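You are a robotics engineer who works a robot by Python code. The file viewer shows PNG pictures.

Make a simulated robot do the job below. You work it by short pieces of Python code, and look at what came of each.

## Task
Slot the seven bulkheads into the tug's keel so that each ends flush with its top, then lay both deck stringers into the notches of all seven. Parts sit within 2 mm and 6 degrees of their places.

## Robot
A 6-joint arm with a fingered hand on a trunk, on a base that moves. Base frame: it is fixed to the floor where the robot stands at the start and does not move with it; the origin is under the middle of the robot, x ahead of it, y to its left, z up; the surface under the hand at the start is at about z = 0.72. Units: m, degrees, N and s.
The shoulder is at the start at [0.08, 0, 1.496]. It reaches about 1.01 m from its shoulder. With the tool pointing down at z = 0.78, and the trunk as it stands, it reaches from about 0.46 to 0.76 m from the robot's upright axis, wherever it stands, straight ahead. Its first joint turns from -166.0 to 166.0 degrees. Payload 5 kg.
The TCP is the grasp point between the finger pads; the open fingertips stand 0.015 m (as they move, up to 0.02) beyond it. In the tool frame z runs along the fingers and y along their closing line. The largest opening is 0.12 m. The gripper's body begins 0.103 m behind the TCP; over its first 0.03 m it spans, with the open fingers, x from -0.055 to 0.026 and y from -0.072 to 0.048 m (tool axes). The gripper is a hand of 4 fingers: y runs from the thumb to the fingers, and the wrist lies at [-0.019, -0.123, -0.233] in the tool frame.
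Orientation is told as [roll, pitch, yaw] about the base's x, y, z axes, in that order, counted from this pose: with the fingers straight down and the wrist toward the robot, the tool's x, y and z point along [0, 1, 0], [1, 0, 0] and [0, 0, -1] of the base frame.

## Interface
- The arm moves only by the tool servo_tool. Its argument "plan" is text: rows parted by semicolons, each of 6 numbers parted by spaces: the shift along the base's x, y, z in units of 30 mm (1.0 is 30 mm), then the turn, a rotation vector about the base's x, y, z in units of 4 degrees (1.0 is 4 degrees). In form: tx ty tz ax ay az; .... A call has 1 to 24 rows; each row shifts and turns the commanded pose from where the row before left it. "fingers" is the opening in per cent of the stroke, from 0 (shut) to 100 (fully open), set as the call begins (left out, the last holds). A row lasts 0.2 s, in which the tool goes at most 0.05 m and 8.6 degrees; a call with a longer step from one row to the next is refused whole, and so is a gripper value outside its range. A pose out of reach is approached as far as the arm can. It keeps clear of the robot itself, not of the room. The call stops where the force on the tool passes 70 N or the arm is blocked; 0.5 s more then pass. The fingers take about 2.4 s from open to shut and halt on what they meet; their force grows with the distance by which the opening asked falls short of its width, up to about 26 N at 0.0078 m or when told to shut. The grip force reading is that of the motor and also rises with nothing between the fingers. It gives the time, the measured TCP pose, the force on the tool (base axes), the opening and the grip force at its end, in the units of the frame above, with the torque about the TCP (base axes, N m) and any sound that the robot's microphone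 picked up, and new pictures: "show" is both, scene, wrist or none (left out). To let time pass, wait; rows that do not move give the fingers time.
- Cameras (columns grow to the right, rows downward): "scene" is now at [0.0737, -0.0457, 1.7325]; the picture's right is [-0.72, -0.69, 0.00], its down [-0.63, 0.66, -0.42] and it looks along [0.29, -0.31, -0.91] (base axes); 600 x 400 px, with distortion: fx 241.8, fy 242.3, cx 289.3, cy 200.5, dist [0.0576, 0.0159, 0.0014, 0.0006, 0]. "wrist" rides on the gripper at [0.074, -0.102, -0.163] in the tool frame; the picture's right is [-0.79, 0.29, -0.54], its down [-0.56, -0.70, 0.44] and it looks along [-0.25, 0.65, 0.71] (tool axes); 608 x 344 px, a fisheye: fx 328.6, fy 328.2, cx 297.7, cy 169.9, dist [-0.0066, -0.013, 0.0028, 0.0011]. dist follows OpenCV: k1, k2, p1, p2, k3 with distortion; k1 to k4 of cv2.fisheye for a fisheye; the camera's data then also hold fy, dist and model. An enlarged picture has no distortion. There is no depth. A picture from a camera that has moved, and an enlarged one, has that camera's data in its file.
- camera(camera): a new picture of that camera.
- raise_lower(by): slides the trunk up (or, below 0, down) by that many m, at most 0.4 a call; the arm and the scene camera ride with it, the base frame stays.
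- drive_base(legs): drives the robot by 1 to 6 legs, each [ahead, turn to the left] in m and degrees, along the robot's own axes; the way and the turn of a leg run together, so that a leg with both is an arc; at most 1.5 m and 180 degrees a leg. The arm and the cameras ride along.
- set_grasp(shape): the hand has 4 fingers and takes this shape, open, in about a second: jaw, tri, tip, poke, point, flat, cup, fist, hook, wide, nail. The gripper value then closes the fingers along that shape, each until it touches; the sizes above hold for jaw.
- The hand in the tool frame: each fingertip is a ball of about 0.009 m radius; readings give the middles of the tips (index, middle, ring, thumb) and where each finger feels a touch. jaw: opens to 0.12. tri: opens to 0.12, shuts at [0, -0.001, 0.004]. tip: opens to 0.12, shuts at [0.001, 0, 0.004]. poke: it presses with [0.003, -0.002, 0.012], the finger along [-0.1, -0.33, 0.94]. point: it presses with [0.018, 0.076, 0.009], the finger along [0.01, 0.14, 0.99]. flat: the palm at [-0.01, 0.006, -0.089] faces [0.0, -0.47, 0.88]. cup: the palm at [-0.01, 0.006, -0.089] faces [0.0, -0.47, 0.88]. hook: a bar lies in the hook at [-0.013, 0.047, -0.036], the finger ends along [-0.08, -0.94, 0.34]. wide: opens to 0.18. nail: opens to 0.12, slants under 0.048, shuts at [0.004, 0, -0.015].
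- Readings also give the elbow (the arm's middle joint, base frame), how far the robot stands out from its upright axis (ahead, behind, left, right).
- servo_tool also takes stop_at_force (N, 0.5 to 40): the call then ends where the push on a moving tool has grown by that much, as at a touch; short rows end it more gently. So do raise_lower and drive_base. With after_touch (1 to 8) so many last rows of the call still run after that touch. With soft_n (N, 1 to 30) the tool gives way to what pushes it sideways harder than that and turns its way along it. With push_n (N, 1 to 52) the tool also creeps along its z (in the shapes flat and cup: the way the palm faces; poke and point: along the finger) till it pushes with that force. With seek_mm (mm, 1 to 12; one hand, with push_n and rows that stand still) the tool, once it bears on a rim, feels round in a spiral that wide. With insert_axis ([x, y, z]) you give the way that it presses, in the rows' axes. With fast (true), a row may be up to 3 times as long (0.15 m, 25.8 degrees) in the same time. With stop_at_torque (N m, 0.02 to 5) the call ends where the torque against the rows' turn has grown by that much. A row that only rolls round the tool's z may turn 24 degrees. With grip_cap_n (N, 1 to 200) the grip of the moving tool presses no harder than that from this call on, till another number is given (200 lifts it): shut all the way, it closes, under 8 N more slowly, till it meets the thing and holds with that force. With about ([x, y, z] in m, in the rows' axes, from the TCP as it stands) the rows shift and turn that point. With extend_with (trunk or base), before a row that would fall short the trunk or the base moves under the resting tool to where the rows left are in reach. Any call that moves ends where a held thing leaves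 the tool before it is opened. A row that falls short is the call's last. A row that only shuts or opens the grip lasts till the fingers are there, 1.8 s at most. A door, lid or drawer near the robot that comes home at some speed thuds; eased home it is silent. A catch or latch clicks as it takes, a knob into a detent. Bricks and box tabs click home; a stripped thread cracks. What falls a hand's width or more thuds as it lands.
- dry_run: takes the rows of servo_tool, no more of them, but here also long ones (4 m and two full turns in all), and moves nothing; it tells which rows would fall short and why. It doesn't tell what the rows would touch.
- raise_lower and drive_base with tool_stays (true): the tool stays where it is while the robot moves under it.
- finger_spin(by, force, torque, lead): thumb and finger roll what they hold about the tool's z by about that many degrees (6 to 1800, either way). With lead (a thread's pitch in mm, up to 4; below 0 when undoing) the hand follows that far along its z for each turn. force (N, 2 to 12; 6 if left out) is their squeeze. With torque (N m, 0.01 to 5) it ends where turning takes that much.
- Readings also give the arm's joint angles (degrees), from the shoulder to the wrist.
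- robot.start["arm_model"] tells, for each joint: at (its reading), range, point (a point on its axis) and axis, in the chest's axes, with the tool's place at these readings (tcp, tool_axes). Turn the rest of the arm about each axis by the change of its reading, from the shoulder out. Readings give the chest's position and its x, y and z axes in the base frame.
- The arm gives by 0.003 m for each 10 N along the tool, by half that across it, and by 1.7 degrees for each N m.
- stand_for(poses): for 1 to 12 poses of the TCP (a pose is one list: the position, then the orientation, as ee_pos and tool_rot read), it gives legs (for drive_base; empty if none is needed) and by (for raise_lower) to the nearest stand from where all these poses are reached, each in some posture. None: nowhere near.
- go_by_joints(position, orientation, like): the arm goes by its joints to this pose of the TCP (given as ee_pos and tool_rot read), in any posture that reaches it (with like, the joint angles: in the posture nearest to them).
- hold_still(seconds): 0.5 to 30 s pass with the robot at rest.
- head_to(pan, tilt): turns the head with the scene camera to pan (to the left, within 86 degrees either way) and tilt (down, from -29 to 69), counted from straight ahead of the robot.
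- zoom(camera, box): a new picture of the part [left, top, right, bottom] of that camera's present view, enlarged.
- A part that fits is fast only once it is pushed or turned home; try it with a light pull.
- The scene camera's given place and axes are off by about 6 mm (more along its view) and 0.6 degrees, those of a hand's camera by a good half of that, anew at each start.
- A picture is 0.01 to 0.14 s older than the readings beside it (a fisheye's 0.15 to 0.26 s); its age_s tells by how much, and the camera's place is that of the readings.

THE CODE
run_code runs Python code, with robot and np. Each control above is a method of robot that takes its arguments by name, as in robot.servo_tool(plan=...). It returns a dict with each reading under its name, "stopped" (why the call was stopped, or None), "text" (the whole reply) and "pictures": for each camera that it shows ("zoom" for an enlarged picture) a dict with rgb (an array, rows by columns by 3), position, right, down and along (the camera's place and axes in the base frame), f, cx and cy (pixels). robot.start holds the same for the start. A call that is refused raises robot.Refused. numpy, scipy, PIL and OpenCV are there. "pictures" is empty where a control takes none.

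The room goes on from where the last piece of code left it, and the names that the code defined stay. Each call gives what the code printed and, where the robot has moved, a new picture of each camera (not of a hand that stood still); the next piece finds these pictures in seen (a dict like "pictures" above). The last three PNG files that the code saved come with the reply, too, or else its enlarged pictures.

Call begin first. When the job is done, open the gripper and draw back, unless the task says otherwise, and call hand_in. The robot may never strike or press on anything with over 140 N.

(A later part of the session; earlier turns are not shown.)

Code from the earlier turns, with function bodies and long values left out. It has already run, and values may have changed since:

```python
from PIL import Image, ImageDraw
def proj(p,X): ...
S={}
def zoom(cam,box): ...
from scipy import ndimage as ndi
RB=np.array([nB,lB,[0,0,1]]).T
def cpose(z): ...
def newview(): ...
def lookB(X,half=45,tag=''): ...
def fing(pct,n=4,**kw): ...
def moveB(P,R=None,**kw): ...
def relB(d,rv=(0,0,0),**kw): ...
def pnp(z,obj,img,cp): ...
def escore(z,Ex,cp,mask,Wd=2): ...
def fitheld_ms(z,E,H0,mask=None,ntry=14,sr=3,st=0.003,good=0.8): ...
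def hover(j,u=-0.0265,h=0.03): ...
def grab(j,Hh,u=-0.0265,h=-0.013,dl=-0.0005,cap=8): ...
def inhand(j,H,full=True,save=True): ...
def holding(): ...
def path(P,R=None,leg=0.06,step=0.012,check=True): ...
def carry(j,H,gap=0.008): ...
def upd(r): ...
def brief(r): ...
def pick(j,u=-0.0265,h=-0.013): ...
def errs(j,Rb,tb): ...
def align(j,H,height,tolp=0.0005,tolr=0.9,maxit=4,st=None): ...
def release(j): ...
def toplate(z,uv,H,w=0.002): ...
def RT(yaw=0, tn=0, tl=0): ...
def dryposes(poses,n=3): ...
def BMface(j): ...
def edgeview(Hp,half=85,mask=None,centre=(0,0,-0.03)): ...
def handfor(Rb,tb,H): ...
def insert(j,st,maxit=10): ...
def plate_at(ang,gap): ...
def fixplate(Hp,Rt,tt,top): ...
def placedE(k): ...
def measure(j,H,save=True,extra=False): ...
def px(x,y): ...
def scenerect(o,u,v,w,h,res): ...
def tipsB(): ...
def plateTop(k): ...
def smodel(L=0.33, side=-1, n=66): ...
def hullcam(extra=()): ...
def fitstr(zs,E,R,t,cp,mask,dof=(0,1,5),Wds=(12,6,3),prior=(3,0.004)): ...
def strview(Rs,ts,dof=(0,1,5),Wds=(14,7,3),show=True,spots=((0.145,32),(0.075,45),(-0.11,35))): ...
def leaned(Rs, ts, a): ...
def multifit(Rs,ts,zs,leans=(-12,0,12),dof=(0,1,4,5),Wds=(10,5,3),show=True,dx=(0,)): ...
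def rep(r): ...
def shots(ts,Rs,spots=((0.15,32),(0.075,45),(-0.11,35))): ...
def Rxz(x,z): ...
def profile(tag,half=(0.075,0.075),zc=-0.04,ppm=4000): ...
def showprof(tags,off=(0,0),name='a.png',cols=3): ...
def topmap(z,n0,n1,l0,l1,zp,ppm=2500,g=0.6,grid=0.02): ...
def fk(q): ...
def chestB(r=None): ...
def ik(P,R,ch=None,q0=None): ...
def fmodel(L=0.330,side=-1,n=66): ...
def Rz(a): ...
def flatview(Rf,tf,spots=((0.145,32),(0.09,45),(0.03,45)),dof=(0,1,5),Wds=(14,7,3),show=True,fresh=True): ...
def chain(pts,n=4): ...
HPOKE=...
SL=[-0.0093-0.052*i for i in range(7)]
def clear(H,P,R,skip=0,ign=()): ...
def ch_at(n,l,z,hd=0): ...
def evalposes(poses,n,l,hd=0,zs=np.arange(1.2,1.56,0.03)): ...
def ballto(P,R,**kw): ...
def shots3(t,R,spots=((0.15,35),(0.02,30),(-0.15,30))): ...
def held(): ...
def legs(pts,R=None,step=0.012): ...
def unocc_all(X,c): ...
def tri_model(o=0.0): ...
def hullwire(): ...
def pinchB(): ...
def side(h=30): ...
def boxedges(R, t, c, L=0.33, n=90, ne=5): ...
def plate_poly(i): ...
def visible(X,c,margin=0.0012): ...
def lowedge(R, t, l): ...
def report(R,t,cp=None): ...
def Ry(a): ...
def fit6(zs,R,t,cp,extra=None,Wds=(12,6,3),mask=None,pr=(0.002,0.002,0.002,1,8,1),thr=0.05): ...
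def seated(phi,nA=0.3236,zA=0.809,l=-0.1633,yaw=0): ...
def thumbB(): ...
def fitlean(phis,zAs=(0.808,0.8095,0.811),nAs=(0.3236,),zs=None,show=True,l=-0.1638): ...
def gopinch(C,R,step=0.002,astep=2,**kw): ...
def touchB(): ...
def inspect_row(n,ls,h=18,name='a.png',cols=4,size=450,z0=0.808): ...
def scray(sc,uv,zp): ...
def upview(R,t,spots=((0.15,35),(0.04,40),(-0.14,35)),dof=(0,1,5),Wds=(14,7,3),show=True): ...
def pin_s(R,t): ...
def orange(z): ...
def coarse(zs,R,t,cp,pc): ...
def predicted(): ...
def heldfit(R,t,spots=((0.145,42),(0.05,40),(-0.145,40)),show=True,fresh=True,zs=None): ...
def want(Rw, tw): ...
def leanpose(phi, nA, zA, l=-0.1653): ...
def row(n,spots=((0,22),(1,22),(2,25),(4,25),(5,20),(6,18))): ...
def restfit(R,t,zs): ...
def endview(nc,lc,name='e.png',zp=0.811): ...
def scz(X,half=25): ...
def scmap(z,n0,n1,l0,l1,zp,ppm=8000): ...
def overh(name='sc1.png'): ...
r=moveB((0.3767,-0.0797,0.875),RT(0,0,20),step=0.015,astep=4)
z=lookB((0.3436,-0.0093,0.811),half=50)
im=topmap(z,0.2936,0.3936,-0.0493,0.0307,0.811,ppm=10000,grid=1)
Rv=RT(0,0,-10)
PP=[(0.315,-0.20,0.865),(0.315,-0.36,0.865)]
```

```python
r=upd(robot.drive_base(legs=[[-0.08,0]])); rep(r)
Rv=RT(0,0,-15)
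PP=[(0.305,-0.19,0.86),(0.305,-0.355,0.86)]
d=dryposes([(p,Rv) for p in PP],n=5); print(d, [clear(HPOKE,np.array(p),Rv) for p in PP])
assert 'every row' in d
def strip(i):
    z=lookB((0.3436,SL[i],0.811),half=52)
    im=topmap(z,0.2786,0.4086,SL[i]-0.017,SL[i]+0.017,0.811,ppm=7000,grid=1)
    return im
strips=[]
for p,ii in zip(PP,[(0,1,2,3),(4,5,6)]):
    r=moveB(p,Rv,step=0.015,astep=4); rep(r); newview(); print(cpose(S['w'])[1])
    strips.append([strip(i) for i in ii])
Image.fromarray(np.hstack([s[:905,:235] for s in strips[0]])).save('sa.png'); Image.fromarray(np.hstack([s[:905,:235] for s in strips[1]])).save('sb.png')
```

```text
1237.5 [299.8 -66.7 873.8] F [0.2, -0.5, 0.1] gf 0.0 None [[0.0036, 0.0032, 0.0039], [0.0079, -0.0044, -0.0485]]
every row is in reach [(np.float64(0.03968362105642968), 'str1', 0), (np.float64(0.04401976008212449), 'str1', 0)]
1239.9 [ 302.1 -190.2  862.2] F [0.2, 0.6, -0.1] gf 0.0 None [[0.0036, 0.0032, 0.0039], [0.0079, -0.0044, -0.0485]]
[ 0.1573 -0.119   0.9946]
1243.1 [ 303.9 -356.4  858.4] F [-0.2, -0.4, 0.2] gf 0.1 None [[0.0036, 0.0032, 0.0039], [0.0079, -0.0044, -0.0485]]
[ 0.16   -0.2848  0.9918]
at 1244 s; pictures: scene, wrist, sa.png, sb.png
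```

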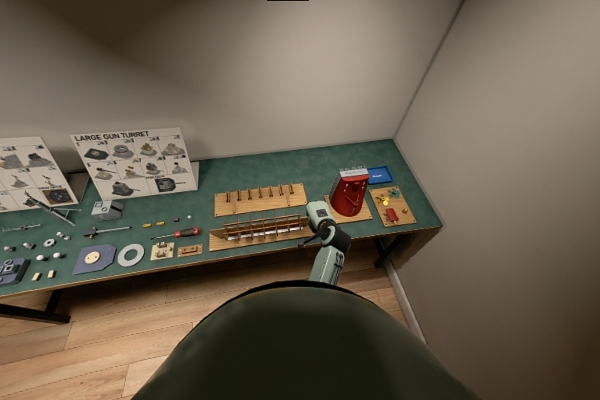

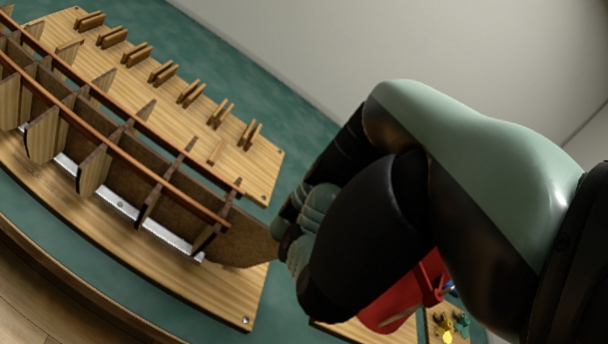

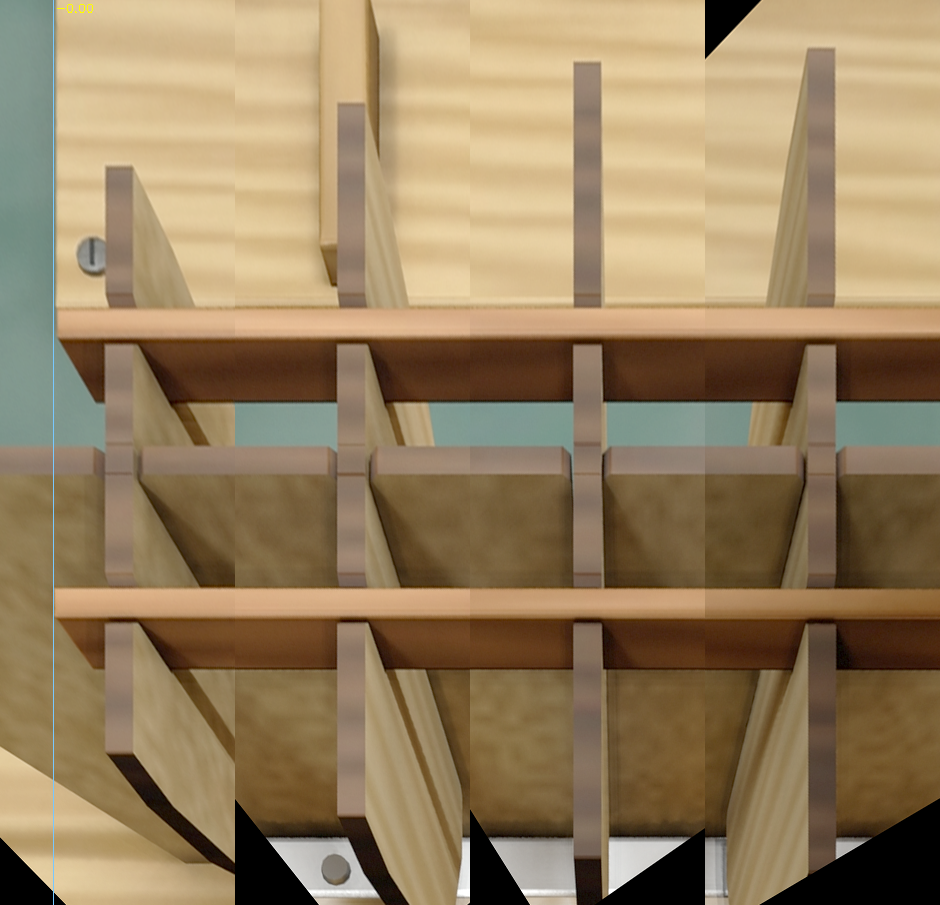

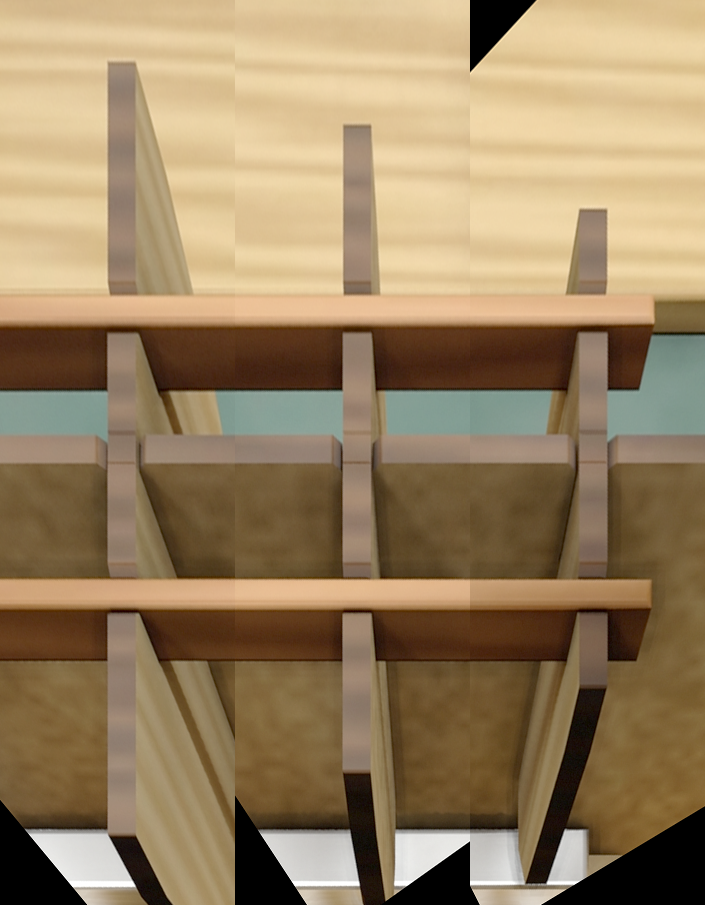

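```python
r=moveB((0.27,-0.30,0.96),RT(0,0,0),step=0.02,astep=4); rep(r)
r=upd(robot.set_grasp(shape='jaw')); r=fing(100,n=6,grip_cap_n=200); rep(r); print(r['grip_width'])
r=upd(robot.drive_base(legs=[[-0.12,0]])); rep(r)
r=upd(robot.hold_still(seconds=2))
p=robot.camera(camera='scene')['pictures']['scene']
u,v=proj(p,RB@np.array((0.37,-0.165,0.78)))[0]
z=zoom('scene',[u-75,v-50,u+75,v+50]); Image.fromarray(z['rgb']).save('final.png')
z=zoom('scene',[0,110,450,330]); Image.fromarray(z['rgb']).save('final2.png')
```

```text
1245.4 [ 270.2 -299.1  960.4] F [0.7, -0.5, -0.6] gf 0.1 None [[0.0036, 0.0032, 0.0039], [0.0079, -0.0044, -0.0485]]
1248.0 [ 270.1 -299.5  959.9] F [0.08, 0.12, 0.19] gf 0.0 None [[0.008, 0.0631, 0.0059], [-0.0001, -0.0703, 0.0015]]
0.1138
1249.9 [ 154.9 -279.3  957.7] F [0.0, 0.7, -0.7] gf 0.0 None [[0.008, 0.0631, 0.0059], [-0.0001, -0.0703, 0.0015]]
at 1255 s; pictures: scene, wrist, final.png, final2.png
```

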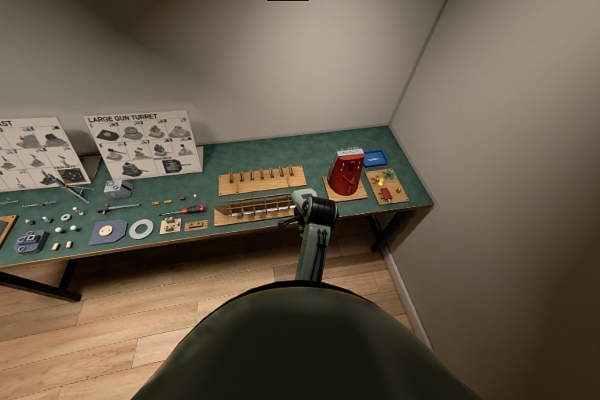

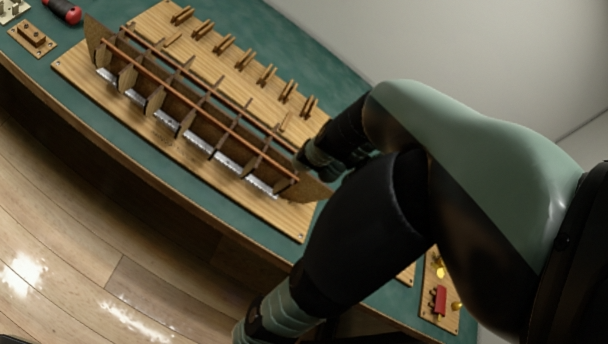

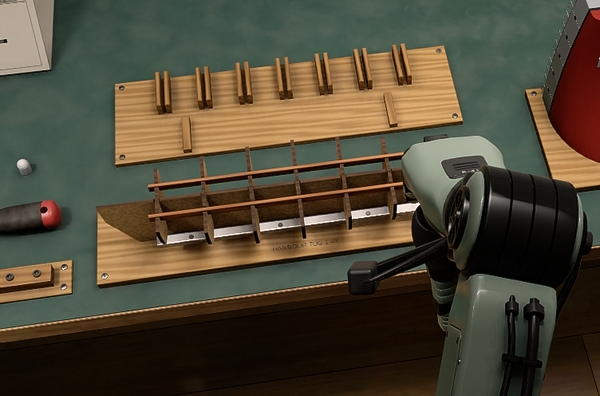

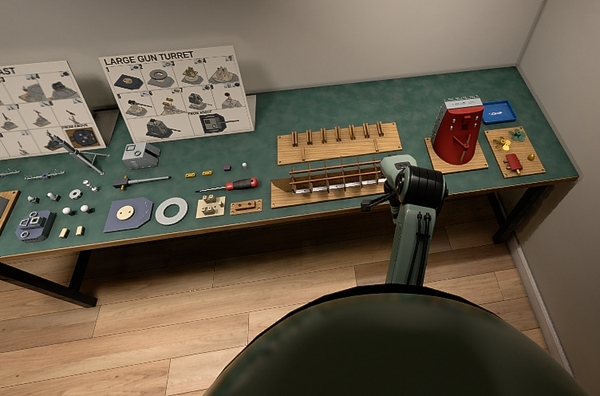

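Request:
hand_in()

```text
Handed in.
```

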